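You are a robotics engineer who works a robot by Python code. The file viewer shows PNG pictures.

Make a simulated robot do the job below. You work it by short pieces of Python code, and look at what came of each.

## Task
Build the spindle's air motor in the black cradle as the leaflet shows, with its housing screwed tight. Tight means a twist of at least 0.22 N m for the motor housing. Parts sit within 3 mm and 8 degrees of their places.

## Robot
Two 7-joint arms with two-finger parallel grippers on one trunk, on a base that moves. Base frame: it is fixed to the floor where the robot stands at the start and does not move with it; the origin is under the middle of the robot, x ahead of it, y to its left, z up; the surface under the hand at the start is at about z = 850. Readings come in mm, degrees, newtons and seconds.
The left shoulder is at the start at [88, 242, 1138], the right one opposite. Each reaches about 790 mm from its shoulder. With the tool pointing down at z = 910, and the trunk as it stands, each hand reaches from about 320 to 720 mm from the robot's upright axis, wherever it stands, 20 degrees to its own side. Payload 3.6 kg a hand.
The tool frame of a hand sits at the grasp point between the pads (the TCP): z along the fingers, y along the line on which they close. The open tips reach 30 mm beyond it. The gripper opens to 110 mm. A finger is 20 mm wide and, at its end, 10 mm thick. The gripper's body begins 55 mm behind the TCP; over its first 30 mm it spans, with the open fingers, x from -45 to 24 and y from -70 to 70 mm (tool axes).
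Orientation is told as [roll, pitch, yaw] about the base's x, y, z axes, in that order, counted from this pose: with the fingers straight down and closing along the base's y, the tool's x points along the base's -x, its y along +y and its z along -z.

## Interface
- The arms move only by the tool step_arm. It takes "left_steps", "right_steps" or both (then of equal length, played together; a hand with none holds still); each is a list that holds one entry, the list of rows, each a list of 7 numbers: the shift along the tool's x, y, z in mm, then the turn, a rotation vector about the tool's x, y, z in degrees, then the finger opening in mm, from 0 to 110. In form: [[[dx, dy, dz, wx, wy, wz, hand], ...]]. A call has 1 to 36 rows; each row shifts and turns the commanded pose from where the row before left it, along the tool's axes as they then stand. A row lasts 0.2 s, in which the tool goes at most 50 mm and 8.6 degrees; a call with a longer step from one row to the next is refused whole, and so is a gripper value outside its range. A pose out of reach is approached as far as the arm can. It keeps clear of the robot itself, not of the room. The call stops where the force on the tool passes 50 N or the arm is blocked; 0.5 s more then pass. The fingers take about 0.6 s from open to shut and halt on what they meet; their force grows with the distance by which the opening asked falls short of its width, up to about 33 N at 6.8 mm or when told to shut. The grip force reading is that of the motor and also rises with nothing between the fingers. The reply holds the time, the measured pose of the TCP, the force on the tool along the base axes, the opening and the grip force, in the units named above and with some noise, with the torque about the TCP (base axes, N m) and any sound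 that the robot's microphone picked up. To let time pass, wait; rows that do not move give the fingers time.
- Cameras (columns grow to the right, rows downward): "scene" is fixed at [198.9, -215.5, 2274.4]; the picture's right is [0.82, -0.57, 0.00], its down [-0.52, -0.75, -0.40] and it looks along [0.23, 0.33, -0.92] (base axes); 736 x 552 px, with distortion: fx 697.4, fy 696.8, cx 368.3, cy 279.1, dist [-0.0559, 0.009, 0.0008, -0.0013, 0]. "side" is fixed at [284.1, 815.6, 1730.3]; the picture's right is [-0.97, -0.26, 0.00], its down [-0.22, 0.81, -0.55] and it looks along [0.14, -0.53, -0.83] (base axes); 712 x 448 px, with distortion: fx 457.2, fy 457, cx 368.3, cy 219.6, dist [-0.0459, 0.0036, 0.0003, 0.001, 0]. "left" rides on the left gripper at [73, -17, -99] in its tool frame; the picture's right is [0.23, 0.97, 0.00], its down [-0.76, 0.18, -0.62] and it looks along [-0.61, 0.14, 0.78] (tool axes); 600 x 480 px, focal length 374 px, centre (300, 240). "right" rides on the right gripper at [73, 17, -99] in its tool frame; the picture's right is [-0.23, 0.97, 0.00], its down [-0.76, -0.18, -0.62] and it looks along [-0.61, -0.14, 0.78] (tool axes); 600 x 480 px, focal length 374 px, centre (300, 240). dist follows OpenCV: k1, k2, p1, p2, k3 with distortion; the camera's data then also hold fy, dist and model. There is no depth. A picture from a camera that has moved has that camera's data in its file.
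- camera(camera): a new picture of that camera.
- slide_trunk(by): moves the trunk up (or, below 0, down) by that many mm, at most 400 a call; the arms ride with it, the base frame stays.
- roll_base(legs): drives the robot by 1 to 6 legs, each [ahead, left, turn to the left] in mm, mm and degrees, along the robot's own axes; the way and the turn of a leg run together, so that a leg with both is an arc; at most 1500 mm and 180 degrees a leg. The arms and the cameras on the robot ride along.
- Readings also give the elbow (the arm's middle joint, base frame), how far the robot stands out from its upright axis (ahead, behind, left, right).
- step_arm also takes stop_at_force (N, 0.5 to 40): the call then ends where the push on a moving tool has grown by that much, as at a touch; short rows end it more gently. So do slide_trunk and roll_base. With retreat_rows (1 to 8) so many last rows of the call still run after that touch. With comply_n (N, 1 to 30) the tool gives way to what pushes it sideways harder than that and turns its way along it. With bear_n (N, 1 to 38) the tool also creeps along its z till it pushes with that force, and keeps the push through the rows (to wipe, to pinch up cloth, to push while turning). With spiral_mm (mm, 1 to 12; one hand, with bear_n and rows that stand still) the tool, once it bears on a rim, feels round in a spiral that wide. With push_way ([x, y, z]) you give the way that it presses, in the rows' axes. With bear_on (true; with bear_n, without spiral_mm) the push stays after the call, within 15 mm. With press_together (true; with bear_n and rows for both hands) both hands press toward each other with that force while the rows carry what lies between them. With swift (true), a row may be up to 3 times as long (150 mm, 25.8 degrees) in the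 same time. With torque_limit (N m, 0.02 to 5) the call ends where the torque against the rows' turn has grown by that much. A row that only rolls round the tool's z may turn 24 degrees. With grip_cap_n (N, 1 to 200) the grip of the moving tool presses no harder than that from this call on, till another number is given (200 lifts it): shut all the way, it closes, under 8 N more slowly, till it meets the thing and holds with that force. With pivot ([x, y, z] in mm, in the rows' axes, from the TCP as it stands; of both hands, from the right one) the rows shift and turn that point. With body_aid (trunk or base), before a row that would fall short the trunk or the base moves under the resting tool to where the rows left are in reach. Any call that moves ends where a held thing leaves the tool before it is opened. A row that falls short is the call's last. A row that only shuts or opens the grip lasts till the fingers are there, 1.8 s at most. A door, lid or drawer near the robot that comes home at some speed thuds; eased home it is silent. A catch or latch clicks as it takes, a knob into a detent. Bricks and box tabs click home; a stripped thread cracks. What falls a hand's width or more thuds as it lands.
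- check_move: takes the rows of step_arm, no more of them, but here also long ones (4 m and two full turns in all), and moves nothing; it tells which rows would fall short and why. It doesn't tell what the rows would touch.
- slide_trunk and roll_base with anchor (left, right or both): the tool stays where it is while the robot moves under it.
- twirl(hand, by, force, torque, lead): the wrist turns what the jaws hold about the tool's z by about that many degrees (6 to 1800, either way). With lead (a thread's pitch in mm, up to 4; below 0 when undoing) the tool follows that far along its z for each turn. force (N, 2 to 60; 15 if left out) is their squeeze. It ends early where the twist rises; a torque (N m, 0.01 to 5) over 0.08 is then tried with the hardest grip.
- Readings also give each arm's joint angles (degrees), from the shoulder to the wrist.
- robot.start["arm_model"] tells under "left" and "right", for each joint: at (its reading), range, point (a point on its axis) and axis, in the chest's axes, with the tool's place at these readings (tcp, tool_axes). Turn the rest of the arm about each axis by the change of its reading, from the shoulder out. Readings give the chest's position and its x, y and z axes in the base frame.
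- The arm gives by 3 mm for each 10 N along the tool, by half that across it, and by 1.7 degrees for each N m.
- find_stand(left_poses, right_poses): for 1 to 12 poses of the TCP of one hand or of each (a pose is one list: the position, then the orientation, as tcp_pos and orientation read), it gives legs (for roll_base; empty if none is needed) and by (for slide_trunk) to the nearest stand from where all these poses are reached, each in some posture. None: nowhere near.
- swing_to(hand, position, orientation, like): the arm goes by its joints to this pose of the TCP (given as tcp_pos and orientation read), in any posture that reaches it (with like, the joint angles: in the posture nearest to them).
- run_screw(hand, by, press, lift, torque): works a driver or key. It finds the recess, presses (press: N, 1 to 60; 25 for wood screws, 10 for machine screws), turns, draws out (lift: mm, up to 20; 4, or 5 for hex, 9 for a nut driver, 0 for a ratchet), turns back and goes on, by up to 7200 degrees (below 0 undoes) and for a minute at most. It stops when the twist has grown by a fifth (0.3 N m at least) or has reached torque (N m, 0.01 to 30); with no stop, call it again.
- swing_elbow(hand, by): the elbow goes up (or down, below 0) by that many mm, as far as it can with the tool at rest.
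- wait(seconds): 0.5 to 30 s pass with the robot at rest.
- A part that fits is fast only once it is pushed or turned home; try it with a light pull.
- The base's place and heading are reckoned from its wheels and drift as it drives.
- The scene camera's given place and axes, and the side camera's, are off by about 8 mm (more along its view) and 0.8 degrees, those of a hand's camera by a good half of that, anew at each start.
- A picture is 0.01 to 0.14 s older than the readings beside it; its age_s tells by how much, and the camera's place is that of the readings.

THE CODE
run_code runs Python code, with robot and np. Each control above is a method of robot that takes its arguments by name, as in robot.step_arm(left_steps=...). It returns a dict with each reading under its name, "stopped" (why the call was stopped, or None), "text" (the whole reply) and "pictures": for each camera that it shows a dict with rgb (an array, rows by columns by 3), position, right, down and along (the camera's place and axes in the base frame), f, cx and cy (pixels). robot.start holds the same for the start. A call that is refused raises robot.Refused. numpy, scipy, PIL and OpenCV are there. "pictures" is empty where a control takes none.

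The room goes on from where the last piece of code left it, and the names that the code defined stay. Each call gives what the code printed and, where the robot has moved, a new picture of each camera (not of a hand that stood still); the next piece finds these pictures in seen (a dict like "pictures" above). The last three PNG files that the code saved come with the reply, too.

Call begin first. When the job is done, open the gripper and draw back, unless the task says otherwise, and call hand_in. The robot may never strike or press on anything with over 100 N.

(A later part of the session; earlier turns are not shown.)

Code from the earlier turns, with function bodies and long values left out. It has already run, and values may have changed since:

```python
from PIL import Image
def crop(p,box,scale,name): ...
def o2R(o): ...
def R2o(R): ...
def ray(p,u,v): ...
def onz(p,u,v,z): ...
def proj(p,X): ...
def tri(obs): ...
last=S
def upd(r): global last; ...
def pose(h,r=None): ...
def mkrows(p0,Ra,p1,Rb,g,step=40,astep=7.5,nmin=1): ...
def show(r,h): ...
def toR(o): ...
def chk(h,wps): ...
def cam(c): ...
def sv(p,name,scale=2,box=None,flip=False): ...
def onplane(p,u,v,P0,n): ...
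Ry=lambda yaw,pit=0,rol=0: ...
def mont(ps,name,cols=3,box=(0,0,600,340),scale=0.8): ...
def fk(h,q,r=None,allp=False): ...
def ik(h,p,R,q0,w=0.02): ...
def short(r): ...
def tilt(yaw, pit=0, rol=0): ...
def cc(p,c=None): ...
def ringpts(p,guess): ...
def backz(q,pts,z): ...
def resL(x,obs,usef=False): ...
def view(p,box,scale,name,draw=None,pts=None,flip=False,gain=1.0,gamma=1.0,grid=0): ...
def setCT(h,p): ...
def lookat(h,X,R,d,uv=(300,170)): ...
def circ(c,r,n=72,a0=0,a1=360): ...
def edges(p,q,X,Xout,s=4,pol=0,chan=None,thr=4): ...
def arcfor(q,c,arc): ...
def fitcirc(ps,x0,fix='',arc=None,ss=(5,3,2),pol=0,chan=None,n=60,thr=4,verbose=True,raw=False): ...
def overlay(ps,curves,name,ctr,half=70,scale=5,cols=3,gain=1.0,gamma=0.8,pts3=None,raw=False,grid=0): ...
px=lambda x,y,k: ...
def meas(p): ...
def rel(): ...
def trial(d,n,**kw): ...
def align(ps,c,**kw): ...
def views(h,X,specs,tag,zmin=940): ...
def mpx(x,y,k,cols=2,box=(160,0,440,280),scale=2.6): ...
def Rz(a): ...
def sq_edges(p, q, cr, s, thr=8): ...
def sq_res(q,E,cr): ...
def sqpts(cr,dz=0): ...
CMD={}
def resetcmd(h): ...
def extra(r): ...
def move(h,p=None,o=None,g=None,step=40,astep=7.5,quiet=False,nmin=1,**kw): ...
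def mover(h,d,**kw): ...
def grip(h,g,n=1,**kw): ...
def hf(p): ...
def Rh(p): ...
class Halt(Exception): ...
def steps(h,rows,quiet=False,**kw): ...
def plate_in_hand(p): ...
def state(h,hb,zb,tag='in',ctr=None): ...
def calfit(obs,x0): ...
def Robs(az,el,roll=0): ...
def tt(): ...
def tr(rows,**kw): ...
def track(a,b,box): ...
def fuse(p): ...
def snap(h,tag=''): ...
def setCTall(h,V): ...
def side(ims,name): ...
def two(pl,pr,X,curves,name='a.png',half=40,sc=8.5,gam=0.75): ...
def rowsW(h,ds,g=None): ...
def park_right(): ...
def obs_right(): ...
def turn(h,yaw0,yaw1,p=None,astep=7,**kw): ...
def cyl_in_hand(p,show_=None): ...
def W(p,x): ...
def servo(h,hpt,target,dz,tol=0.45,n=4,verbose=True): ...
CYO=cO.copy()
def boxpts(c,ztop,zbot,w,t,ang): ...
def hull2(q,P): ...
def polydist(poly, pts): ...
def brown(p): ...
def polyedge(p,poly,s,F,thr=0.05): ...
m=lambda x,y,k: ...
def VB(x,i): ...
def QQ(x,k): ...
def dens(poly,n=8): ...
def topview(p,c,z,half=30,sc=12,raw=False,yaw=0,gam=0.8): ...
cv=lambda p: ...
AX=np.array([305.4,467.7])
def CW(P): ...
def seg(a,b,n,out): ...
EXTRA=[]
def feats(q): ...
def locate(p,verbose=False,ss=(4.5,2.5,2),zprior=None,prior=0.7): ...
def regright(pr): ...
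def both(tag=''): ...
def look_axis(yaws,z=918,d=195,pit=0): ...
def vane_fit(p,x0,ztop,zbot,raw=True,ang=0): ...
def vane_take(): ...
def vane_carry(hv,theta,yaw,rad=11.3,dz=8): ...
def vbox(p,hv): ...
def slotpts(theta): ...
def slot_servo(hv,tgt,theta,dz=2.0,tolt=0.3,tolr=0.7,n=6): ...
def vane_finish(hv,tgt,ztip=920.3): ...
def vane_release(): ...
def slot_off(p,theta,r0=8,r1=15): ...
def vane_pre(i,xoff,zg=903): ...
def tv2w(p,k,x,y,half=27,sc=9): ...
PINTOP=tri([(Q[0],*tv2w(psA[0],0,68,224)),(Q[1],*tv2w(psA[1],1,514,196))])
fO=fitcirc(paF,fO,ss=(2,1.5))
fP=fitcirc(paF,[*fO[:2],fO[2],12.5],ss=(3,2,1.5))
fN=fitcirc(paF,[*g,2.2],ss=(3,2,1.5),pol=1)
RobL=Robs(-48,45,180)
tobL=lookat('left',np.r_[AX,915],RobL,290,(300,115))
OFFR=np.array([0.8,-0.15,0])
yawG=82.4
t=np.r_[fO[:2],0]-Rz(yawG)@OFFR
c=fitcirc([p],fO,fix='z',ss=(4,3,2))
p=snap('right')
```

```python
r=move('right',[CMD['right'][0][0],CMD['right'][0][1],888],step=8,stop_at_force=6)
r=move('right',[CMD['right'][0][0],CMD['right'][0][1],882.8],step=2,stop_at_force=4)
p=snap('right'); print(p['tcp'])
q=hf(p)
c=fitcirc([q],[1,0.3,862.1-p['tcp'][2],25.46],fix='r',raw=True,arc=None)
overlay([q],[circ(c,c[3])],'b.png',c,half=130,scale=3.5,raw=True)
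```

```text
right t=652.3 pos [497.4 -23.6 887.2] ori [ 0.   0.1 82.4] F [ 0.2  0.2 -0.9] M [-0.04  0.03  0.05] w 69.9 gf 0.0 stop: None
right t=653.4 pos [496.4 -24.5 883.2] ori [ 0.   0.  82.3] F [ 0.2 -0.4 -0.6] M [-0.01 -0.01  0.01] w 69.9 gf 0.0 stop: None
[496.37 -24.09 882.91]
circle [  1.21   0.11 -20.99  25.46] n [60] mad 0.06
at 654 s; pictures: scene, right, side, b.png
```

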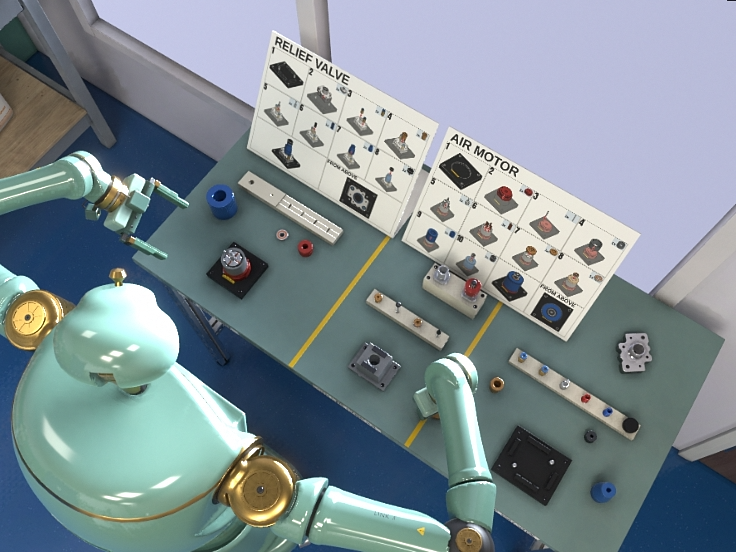

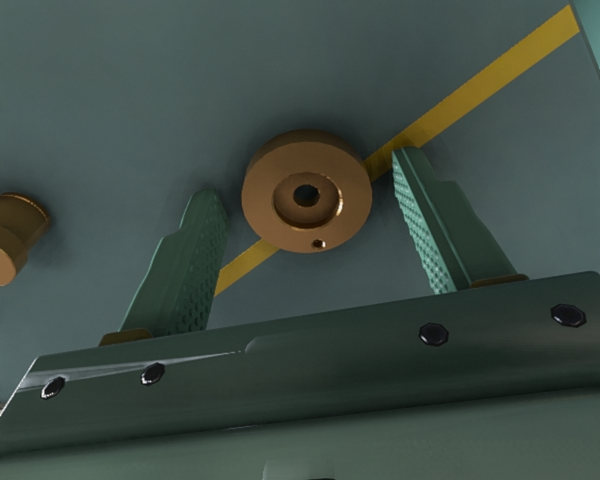

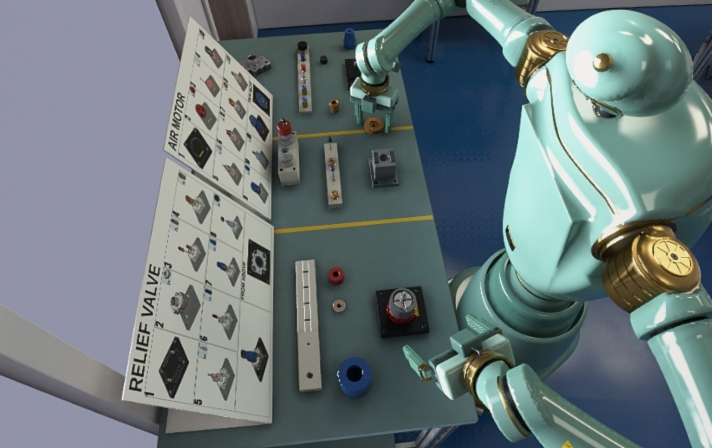

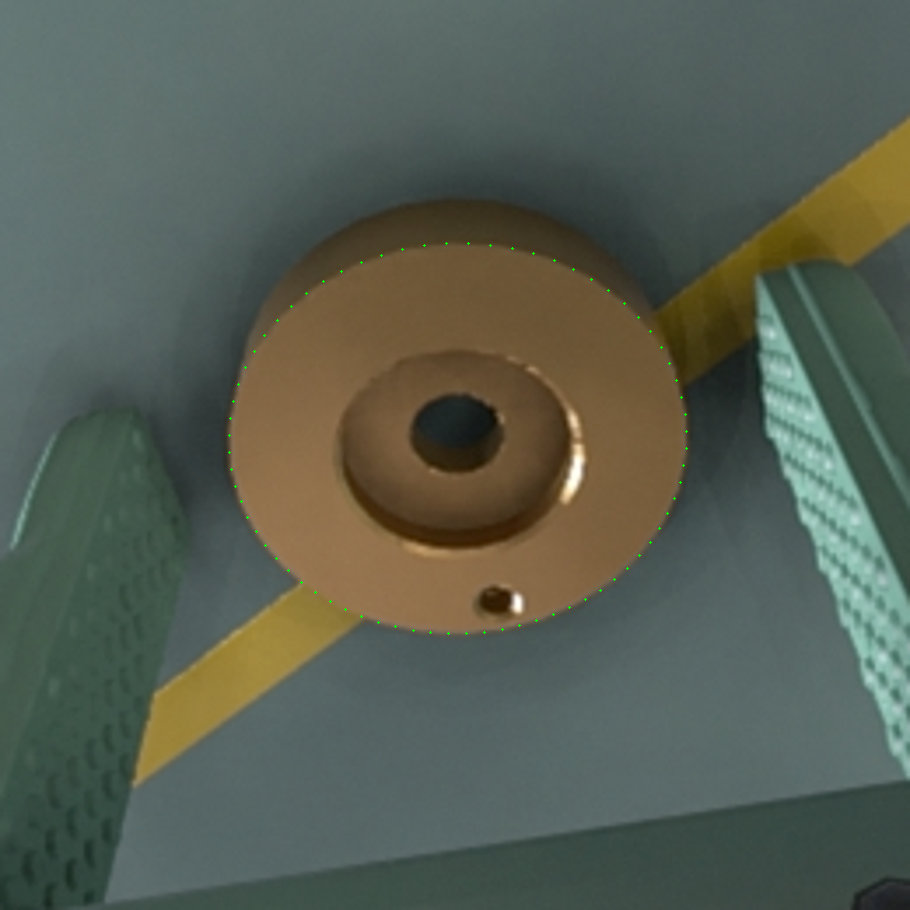

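```python
grip('right',56,quiet=True)
r=grip('right',0,n=2)
r=mover('right',[0,0,15],step=5)
r=upd(robot.wait(seconds=0.6)); print(r['right_mean force'])
p=snap('right'); q=hf(p)
hO=fitcirc([q],[1,0,-21,25.46],fix='r',raw=True)
hP=fitcirc([q],[1,0,hO[2],13.3],fix='z',raw=True,ss=(3,2))
hN=fitcirc([q],[hO[0]+21.55,hO[1],hO[2]-0.3,2.2],fix='z',raw=True,ss=(3,2),n=30)
print(np.degrees(np.arctan2(hN[1]-hO[1],hN[0]-hO[0])),np.hypot(*(hN-hO)[:2]))
overlay([q],[circ(hO,hO[3]),circ(hP,hP[3]),circ(hN,hN[3],16)],'b.png',hO,half=90,scale=5,raw=True)
```

```text
right t=655.2 pos [498.1 -24.2 882. ] ori [ 0.1  0.  82.3] F [-1.8  0.4  1.5] M [ 0.01 -0.01  0.02] w 50.2 gf 33.6 stop: None
right t=656.3 pos [496.8 -23.7 897.7] ori [ 0.1  0.1 82.4] F [-0.1  0.9 -1.6] M [-0.02  0.   -0.03] w 50.2 gf 33.0 stop: None
[0.2, -0.09, -1.63]
circle [  1.65  -0.06 -21.09  25.46] n [50] mad 0.06
circle [  1.04   0.02 -21.09  13.05] n [60] mad 0.07
circle [ 22.78   0.08 -21.39   1.99] n [30] mad 0.05
0.38154844658229276 21.133961049361574
at 657 s; pictures: scene, right, side, b.png
```

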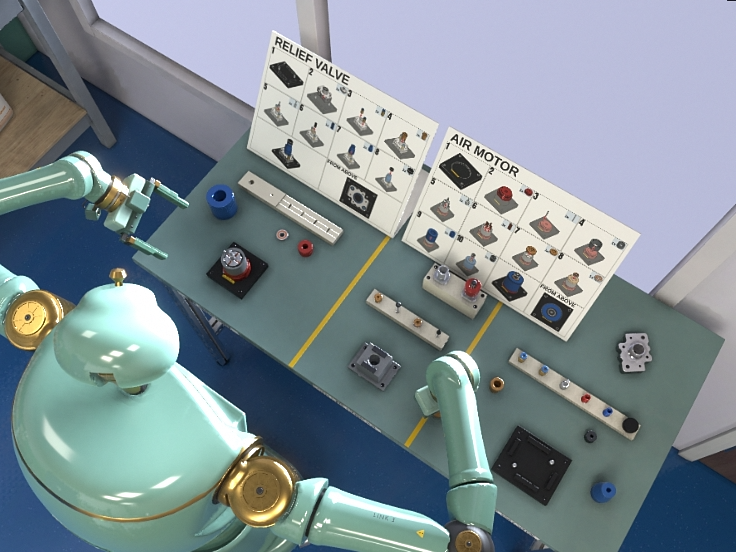

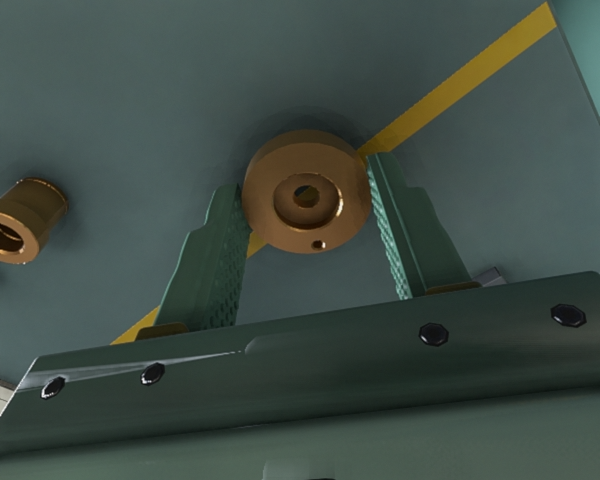

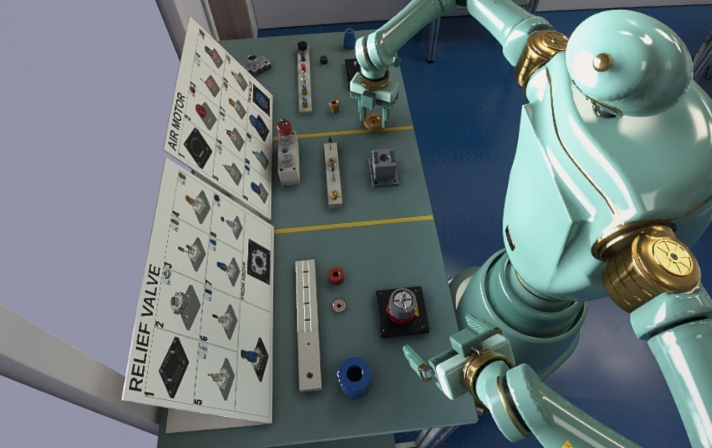

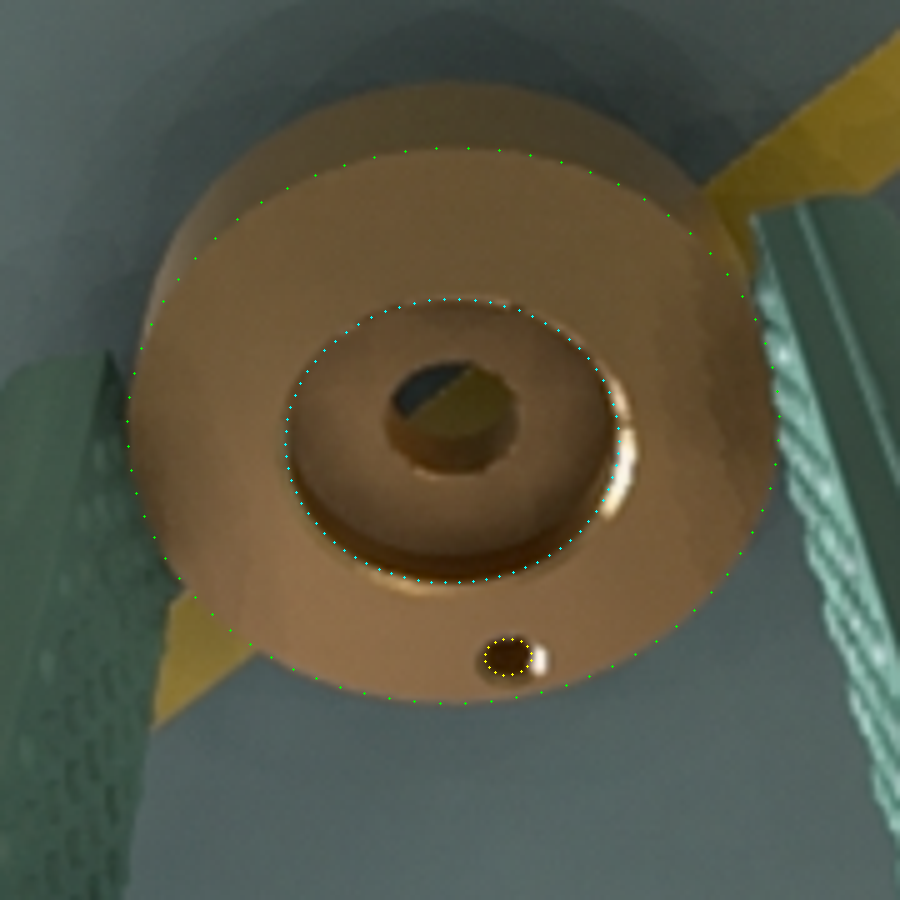

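```python
p0=CMD['right'][0]
r=chk('right',[([p0[0],p0[1],965],Ry(82.4)),([400,250,965],Ry(98)),([345,370,995],Ry(106)),([305.8,466.2,995],Ry(110.5)),([305.8,466.2,950],Ry(110.5))])
print(last['right_joint angles'], last['right_elbow'] if 'right_elbow' in last else [k for k in last if 'elbow' in k])
```

```text
every row is in reach
[106.5, 76.6, -105.9, 116.6, 115.4, -95.9, 8.4] [336.7, -258.4, 1139.5]
at 657 s; pictures: scene, side
```

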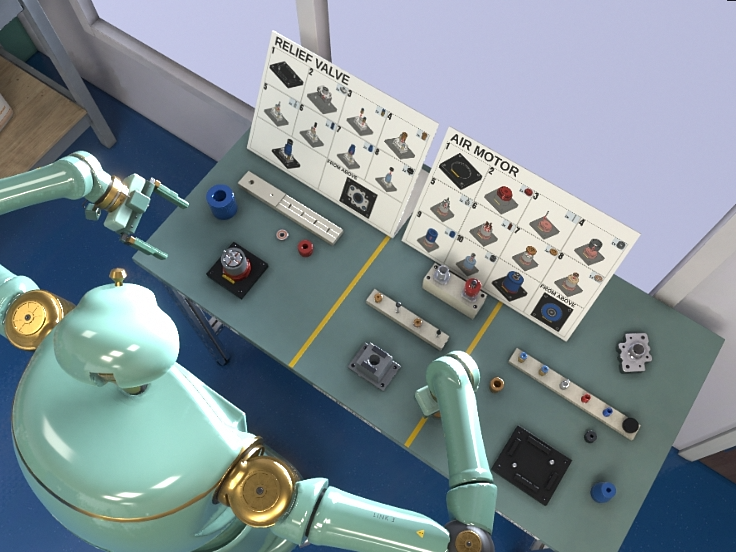

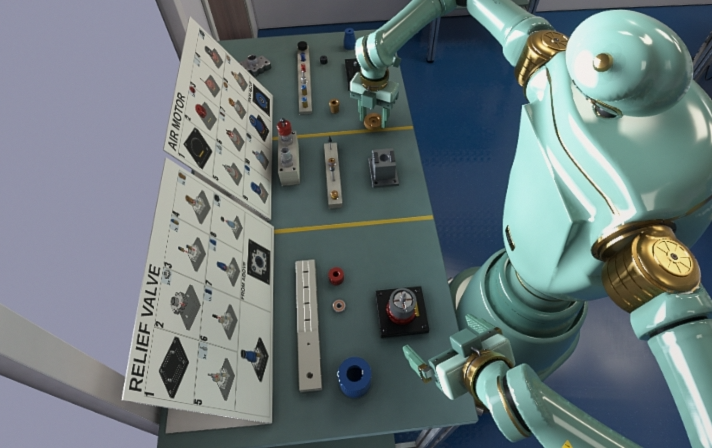

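```python
def meas_plate(p,v=True):
    q=hf(p)
    o=fitcirc([q],[1.5,0,-21.1,25.46],fix='r',raw=True,verbose=False,ss=(3,2))
    n=fitcirc([q],[o[0]+21.2,o[1],o[2]-0.3,2.0],fix='z',raw=True,ss=(3,2),n=30,verbose=False)
    a=np.degrees(np.arctan2(n[1]-o[1],n[0]-o[0]))
    if v: print('plate in hand',o,'hole',n,'dir %.2f'%a)
    return o,n,a
r=move('right',[p0[0],p0[1],968],step=10)
meas_plate(snap('right'))
r=move('right',[400,250,968],Ry(98),step=14,astep=2)
print(last['right_joint angles'])
meas_plate(snap('right'))
```

```text
right t=659.3 pos [497.8 -25.2 968.9] ori [ 0.1  0.  82.3] F [-0.4 -0.8 -0.8] M [0.01 0.04 0.01] w 50.2 gf 33.3 stop: None
plate in hand [  1.72  -0.08 -21.28  25.46] hole [ 22.93   0.05 -21.58   1.97] dir 0.35
right t=664.5 pos [399.9 249.5 966.1] ori [ 0.3  0.  98. ] F [-0.2  0.3 -1.8] M [-0.02  0.03  0.04] w 50.2 gf 32.9 stop: None
[113.7, 28.6, -101.0, 113.0, 128.5, -97.6, 35.9]
plate in hand [  1.93  -0.1  -21.67  25.46] hole [ 23.23   0.04 -21.97   1.97] dir 0.40
at 665 s; pictures: scene, right, side
```

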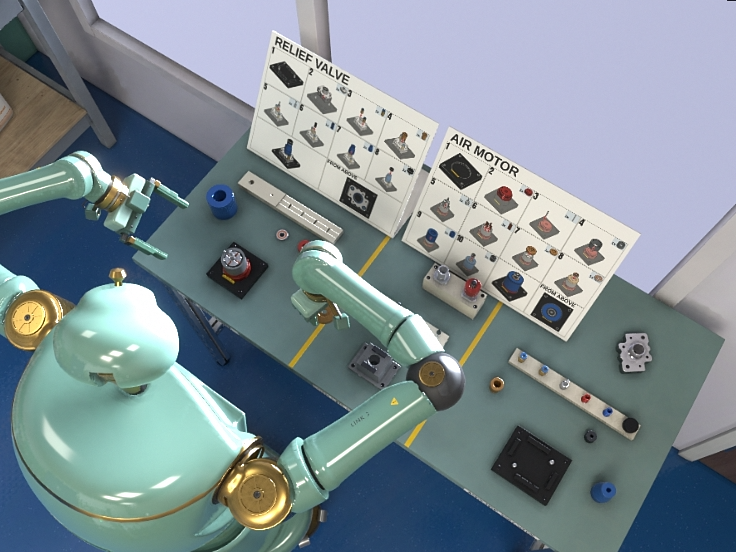

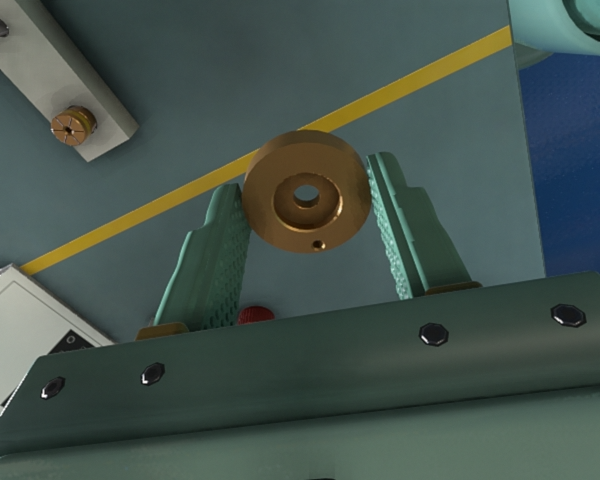

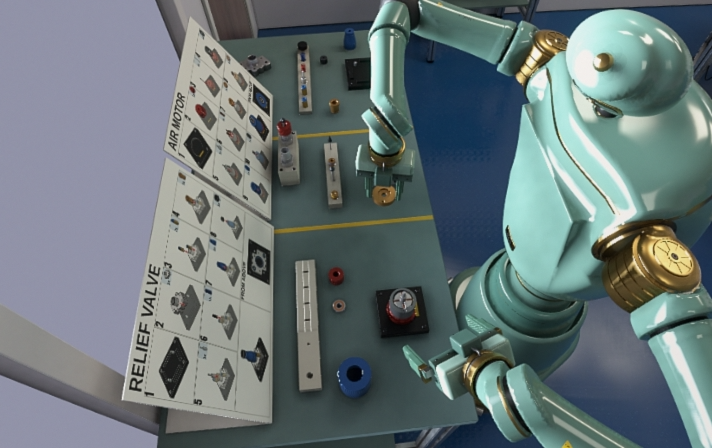

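```python
YP=110.6
hC=np.array([1.5,-0.05,-21.1])
r=move('right',[345,370,998],Ry(106),step=14,astep=2,quiet=True)
tgt=np.array([305.8,467.7,0])-Rz(YP)@np.r_[hC[:2],0]
r=move('right',[tgt[0],tgt[1],998],Ry(YP),step=12,astep=2)
print(last['right_joint angles'])
pr=snap('right'); meas_plate(pr)
pr=locate(pr,True); pl=locate(snap('left'),True)
X=W(pr,hC); print('plate top centre',X)
two(pl,pr,X+[0,0,-20],[circ(X,25.46),circ(X-[0,0,11],25.46),circ([306,467.8,953.4],3.2,16),circ(CYO,CYO[3])],half=100,sc=4)
```

```text
right t=669.6 pos [306.6 466.8 997.2] ori [ -0.1   0.1 110.6] F [-0.8  0.2 -1.8] M [ 0.02 -0.04  0.02] w 50.2 gf 33.3 stop: None
[114.2, -14.6, -95.9, 72.1, 137.2, -103.3, 29.0]
plate in hand [  2.    -0.16 -21.66  25.46] hole [ 23.11   0.13 -21.96   2.06] dir 0.79
locate off [-0.71 -0.43  0.93] {'c0': 15, 'c1': 29, 's0': 28, 's1': 0, 's2': 32, 'yo': 0, 'yr': 0}
locate off [-0.56 -0.17 -0.15] {'c0': 13, 'c1': 21, 's0': 29, 's1': 16, 's2': 19, 's3': 14, 'yl': 0, 'yo': 0, 'yr': 0}
plate top centre [305.11 467.58 977.24]
at 671 s; pictures: scene, right, side, a.png
```

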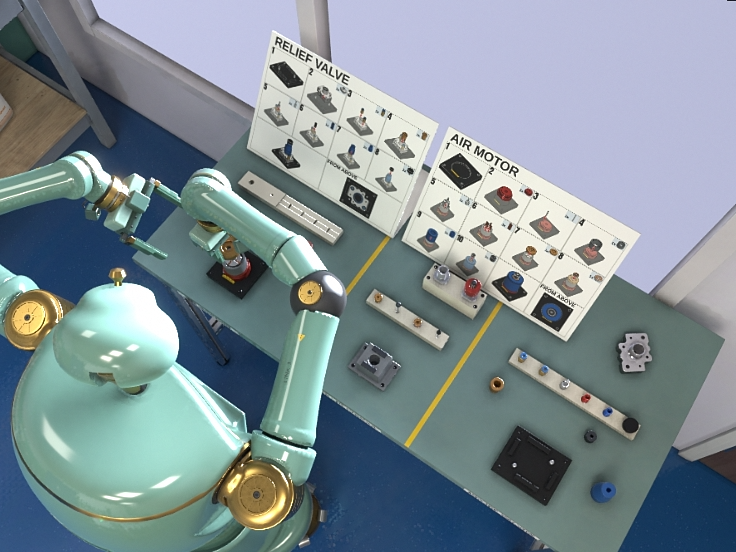

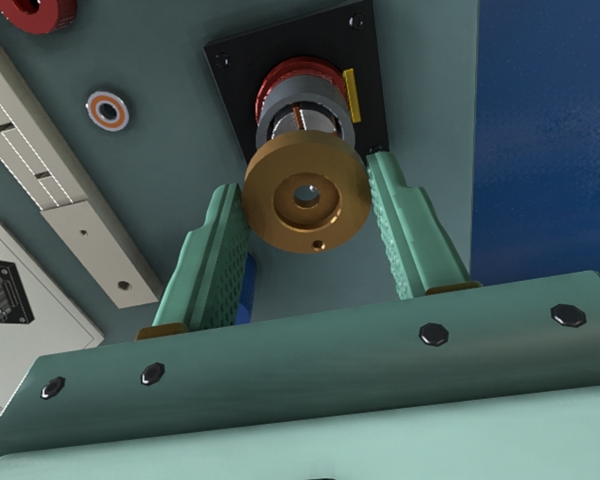

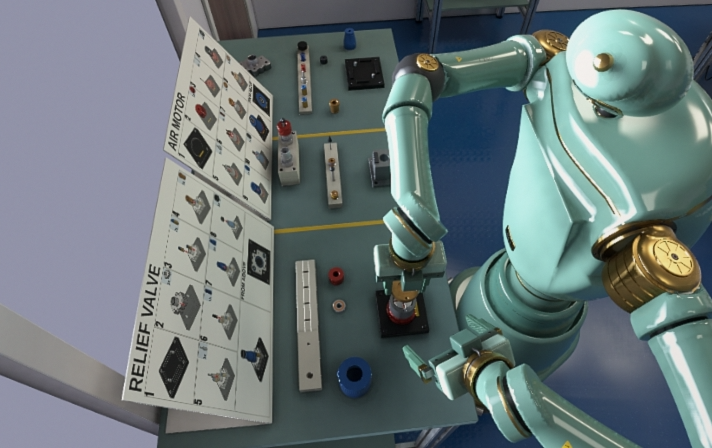

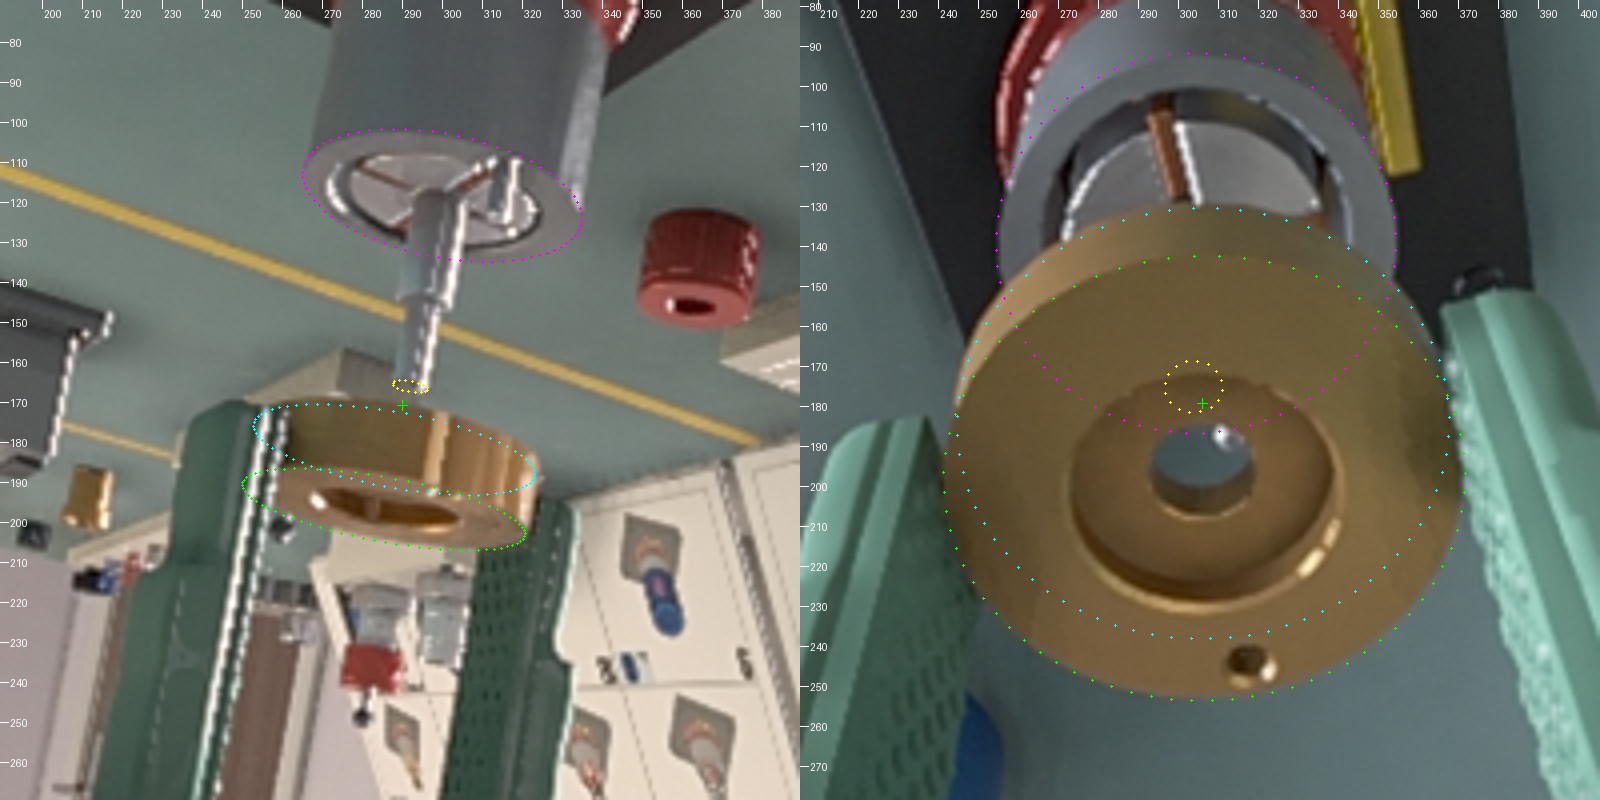

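```python
hC=np.array([1.6,-0.08,-21.3])
r=mover('right',[0.5,0.1,-10],step=5,quiet=True)
r=mover('right',[0,0,-14.5],step=2,stop_at_force=3)
TG=np.array([305.8,467.7,929.0])
pr,e=servo('right',hC,TG,22.5)
o,n,a=meas_plate(pr)
pl=locate(snap('left'),True)
X=W(pr,hC); print('plate top centre',X,'hole',W(pr,n),'pin',PINTOP[0], last['right_orientation'])
two(pl,pr,X+[0,0,-10],[circ(X,25.46),circ(X-[0,0,11],25.46),circ([306,467.8,953.4],3.2,16),circ(CYO,CYO[3]),circ(W(pr,n),2,12),circ(PINTOP[0],2,12)],half=70,sc=5.5)
```

```text
right t=673.6 pos [308.5 467.5 972. ] ori [ -0.1   0.1 110.6] F [-0.1 -1.3 -1. ] M [ 0.01 -0.03  0.01] w 50.2 gf 33.1 stop: None
  servo err [ 1.29 -0.26  0.14] F [0.03, -0.25, -2.1]
  servo err [-0.04  0.01 -0.15] F [0.09, -0.2, -1.83]
plate in hand [  1.92  -0.16 -21.55  25.46] hole [ 23.06   0.16 -21.85   2.04] dir 0.87
locate off [-0.55 -0.17 -0.05] {'c0': 19, 'c1': 21, 's0': 29, 's1': 16, 's2': 19, 's3': 14, 'yl': 0, 'yo': 0}
plate top centre [305.76 467.71 951.35] hole [297.99 487.71 950.76] pin [298.42 488.38 926.87] [-0.1, 0.1, 110.6]
at 676 s; pictures: scene, right, side, a.png
```

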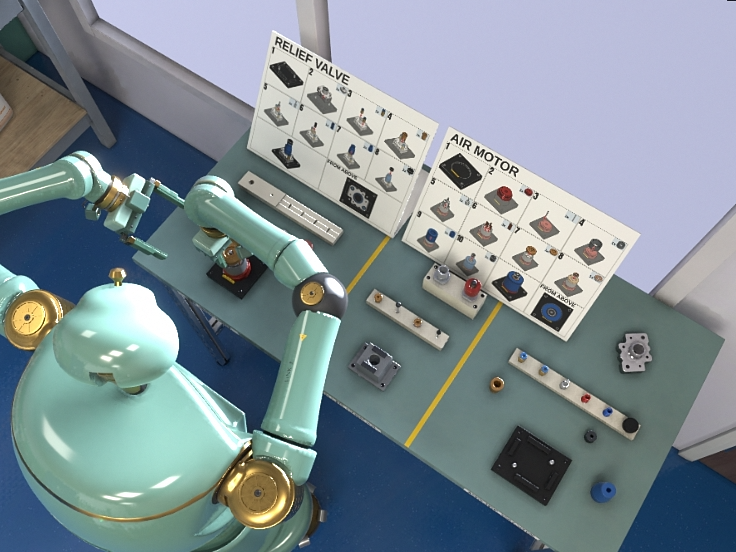

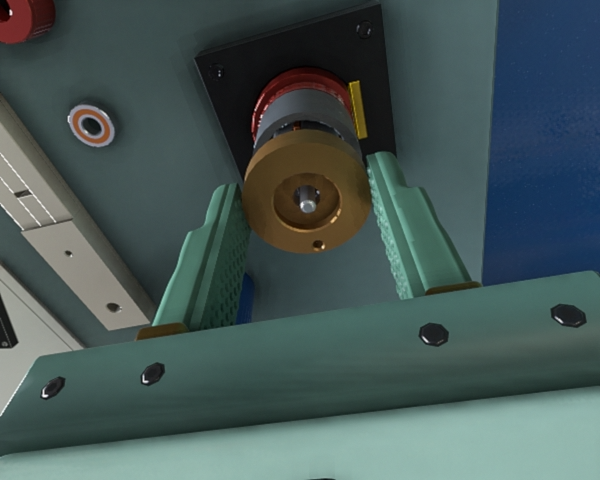

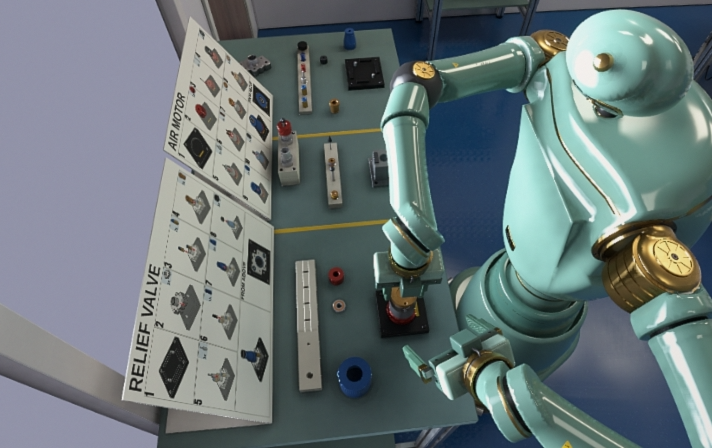

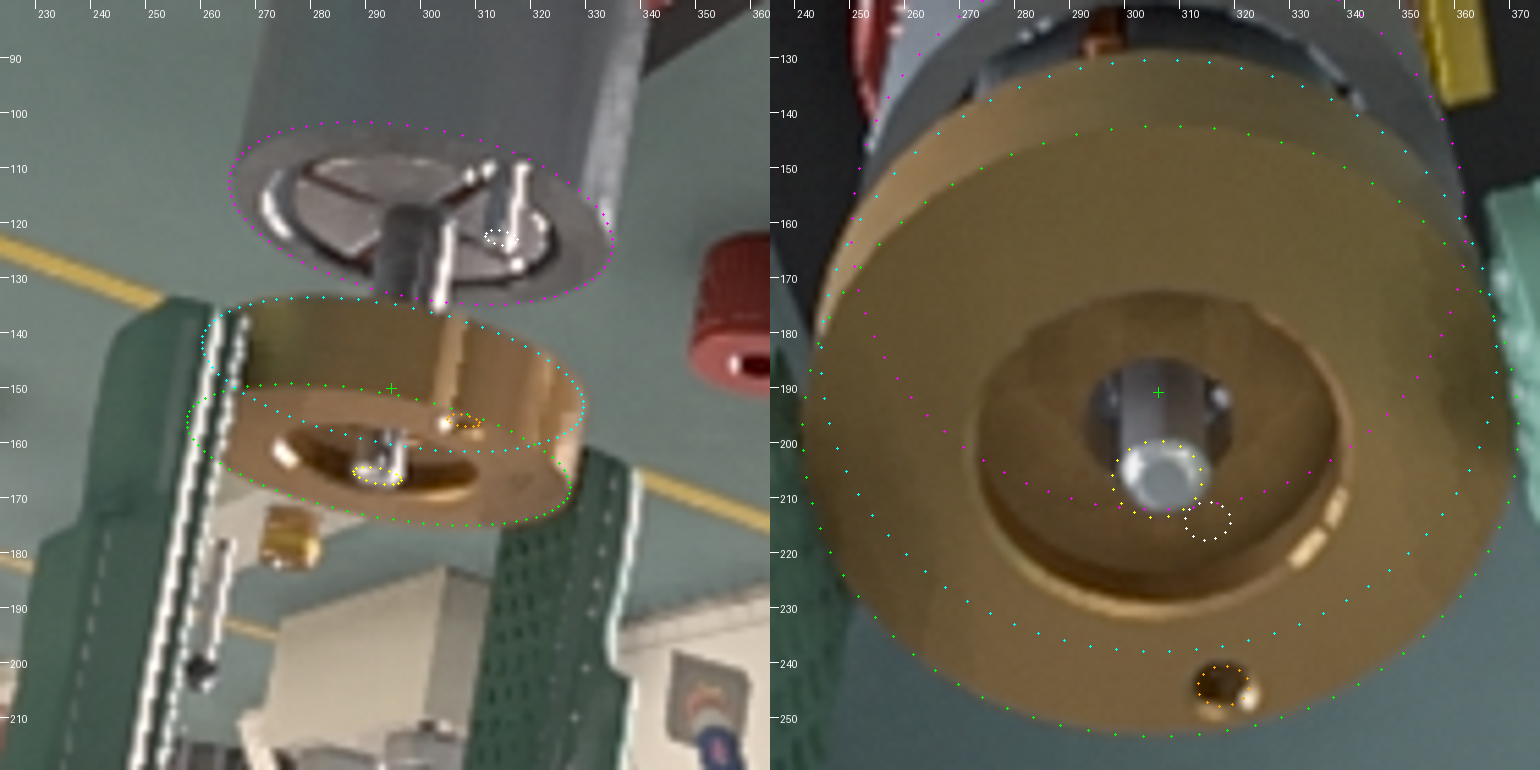

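```python
YP=109.9
r=move('right',None,Ry(YP),quiet=True)
r=mover('right',[-0.1,0,-11],step=1,stop_at_force=4)
r=upd(robot.wait(seconds=0.6)); print(r['right_mean force'])
pr=locate(snap('right'),True)
o,n,a=meas_plate(pr)
pl=locate(snap('left'),True)
X=W(pr,hC); print('plate top centre',X,'hole',W(pr,n),'pin',PINTOP[0], last['right_orientation'])
two(pl,pr,X+[0,0,-10],[circ(X,25.46),circ(X-[0,0,11],25.46),circ([306,467.8,953.4],3.2,16),circ(CYO,CYO[3]),circ(W(pr,n),2,12),circ(PINTOP[0],2,12)],half=70,sc=5.5)
```

```text
right t=678.9 pos [305.3 467.1 959.8] ori [  0.    0.2 110. ] F [-0.5  0.1 -2.2] M [-0.01  0.    0.02] w 50.2 gf 33.1 stop: None
[-0.16, 0.11, -1.84]
locate off [ 0.32 -1.08  1.42] {'c0': 22, 'c1': 6, 's0': 23, 's2': 24, 'yo': 0}
plate in hand [  1.86  -0.13 -21.48  25.46] hole [ 22.99   0.17 -21.78   2.06] dir 0.81
locate off [-0.29  0.02 -0.37] {'c0': 20, 'c1': 10, 's0': 29, 's1': 9, 's2': 3, 's3': 15, 'yr': 0}
plate top centre [305.53 467.98 940.41] hole [297.98 487.99 939.86] pin [298.42 488.38 926.87] [-0.1, 0.2, 110.0]
at 681 s; pictures: scene, right, side, a.png
```

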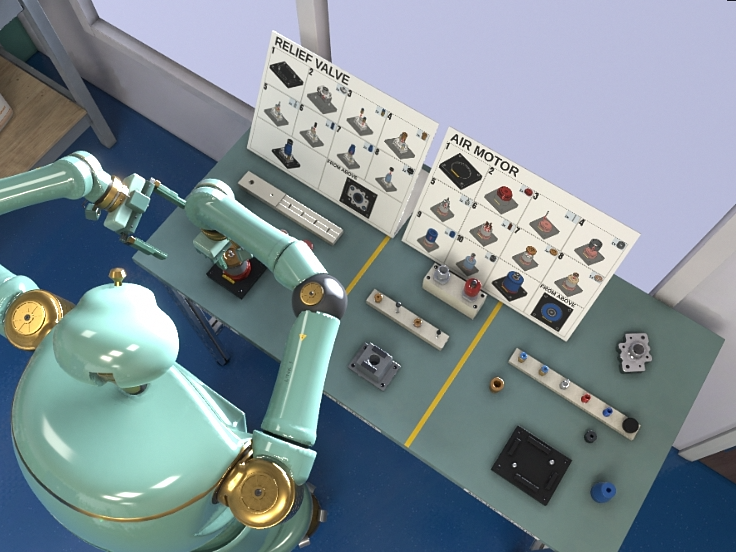

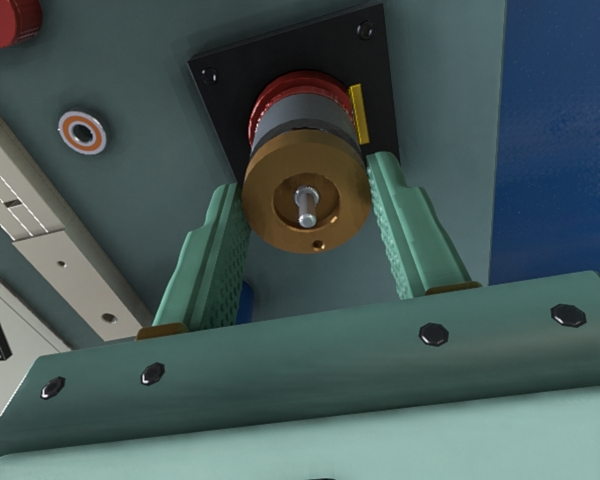

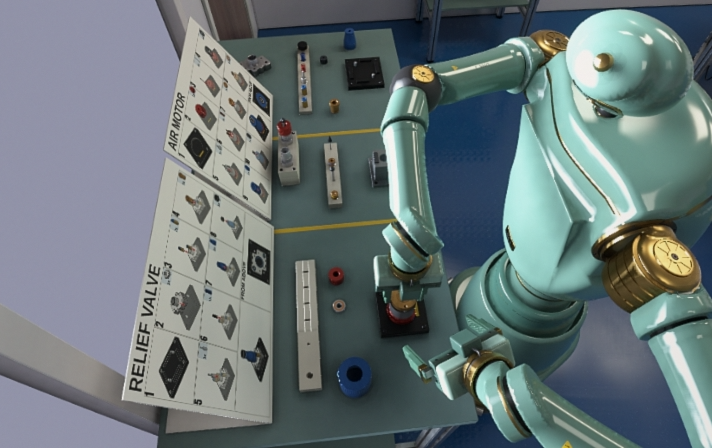

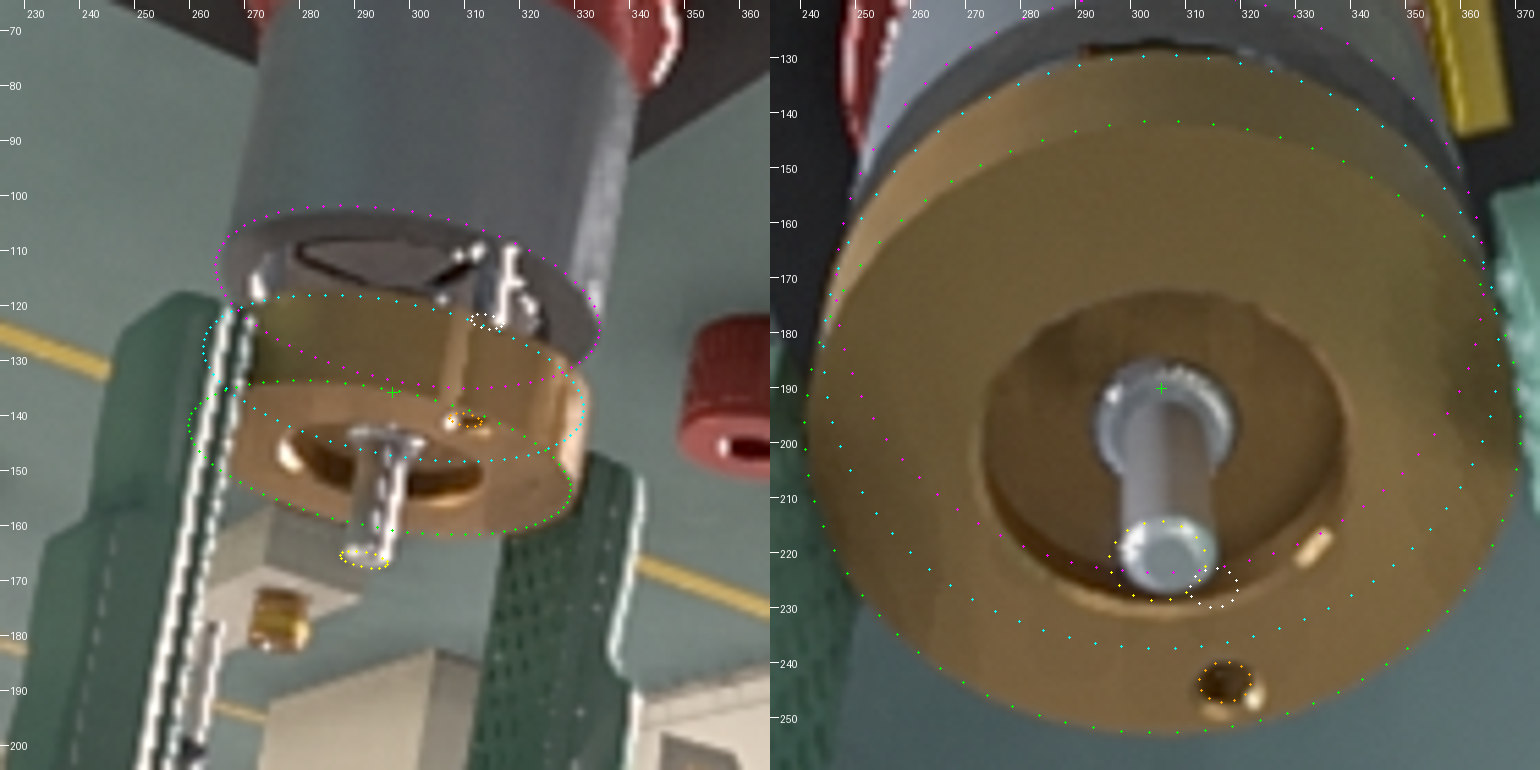

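```python
r=mover('right',[0,0,-14],step=1,stop_at_force=5)
r=upd(robot.wait(seconds=0.6)); print(r['right_mean force'])
pr=locate(snap('right'),True)
o,n,a=meas_plate(pr)
pl=locate(snap('left'),True)
X=W(pr,hC); print('plate top centre',X,'hole',W(pr,n),'pin',PINTOP[0], last['right_orientation'])
two(pl,pr,X+[0,0,-5],[circ(X,25.46),circ(X-[0,0,11],25.46),circ(CYO,CYO[3])],half=70,sc=5.5)
```

```text
right t=683.7 pos [305.  468.6 951.6] ori [ -0.1   0.2 110. ] F [ 1.  -0.3 -1.7] M [ 0.    0.02 -0.02] w 50.2 gf 33.1 stop: stopped in row 13 (right hand): the force on the tool changed by as much as was asked; the commanded pose now lies on the row's line, as far along as the tool got
   >> stopped in row 13 (right hand): the force on the tool changed by as much as was asked; the commanded pose now lies on the row's line, as far along as the tool got
[-0.12, -0.07, -1.08]
locate off [ 0.71 -1.34  0.44] {'c0': 17, 'c1': 7, 's0': 24, 's2': 29, 'yo': 0}
plate in hand [  1.82  -0.1  -21.45  25.46] hole [ 22.88   0.14 -21.75   2.15] dir 0.65
locate off [-0.49 -0.19 -0.23] {'c0': 19, 'c1': 9, 's0': 30, 's1': 16, 's2': 19, 's3': 14, 'yl': 0, 'yr': 0}
plate top centre [305.4  468.07 930.46] hole [297.92 487.99 929.94] pin [298.42 488.38 926.87] [0.0, 0.2, 110.0]
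at 685 s; pictures: scene, right, side, a.png
```

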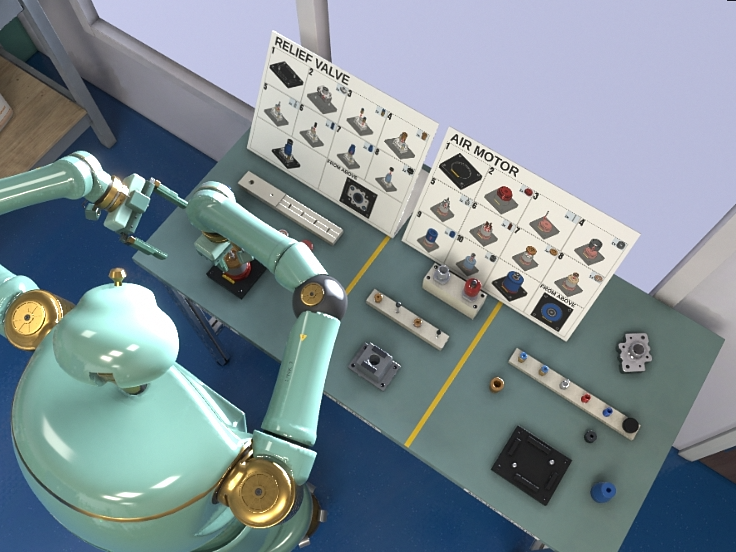

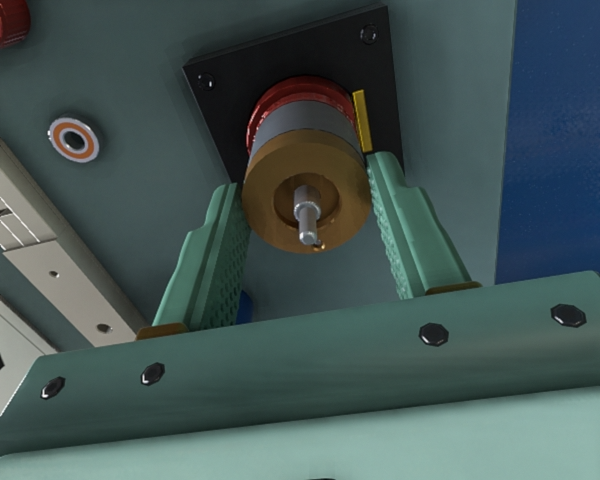

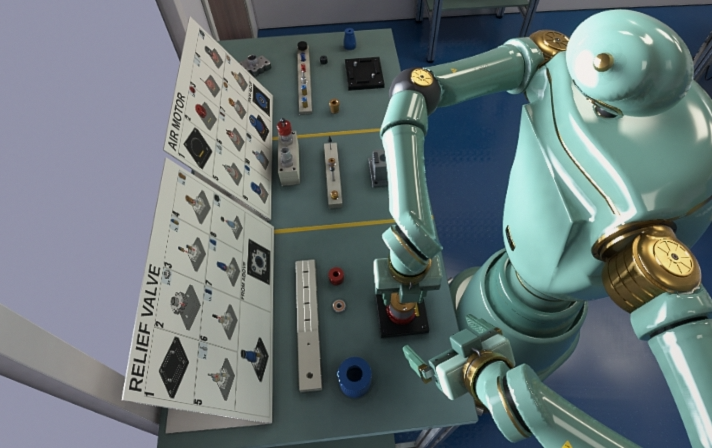

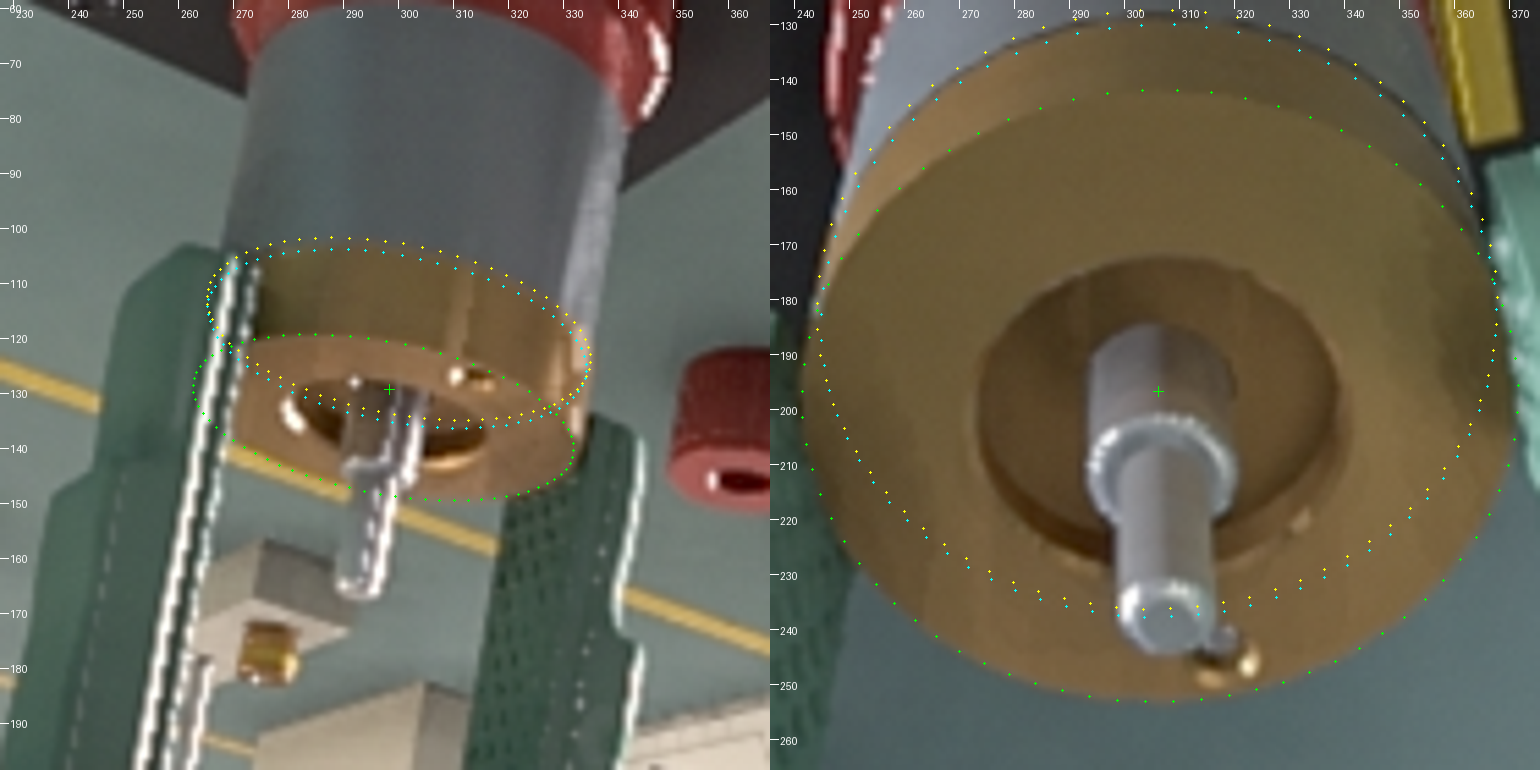

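```python
r=steps('right',[[0,0,0,0,0,0,0.]]*5,bear_n=10,comply_n=3); extra(r)
pr=locate(snap('right'),True)
o,n,a=meas_plate(pr)
pl=locate(snap('left'),True)
X=W(pr,hC); print('plate top centre',X)
two(pl,pr,X+[0,0,-5],[circ(X,25.46),circ(X-[0,0,11],25.46)],half=70,sc=5.5)
```

```text
right t=686.5 pos [305.1 468.5 951.5] ori [  0.    0.1 110. ] F [0.2 1.  8. ] M [0.01 0.1  0.  ] w 50.2 gf 33.0 stop: None
locate off [ 0.32 -0.66  1.07] {'c0': 4, 'c1': 4, 's0': 26, 's2': 30, 'yr': 5}
plate in hand [  1.8   -0.11 -21.42  25.46] hole [ 23.76   0.44 -21.72   1.45] dir 1.44
locate off [-0.51 -0.13 -0.08] {'c0': 14, 'c1': 7, 's0': 28, 's1': 16, 's2': 19, 's3': 14, 'yl': 0, 'yr': 0}
plate top centre [304.92 469.47 930.16]
at 687 s; pictures: scene, side, a.png
```

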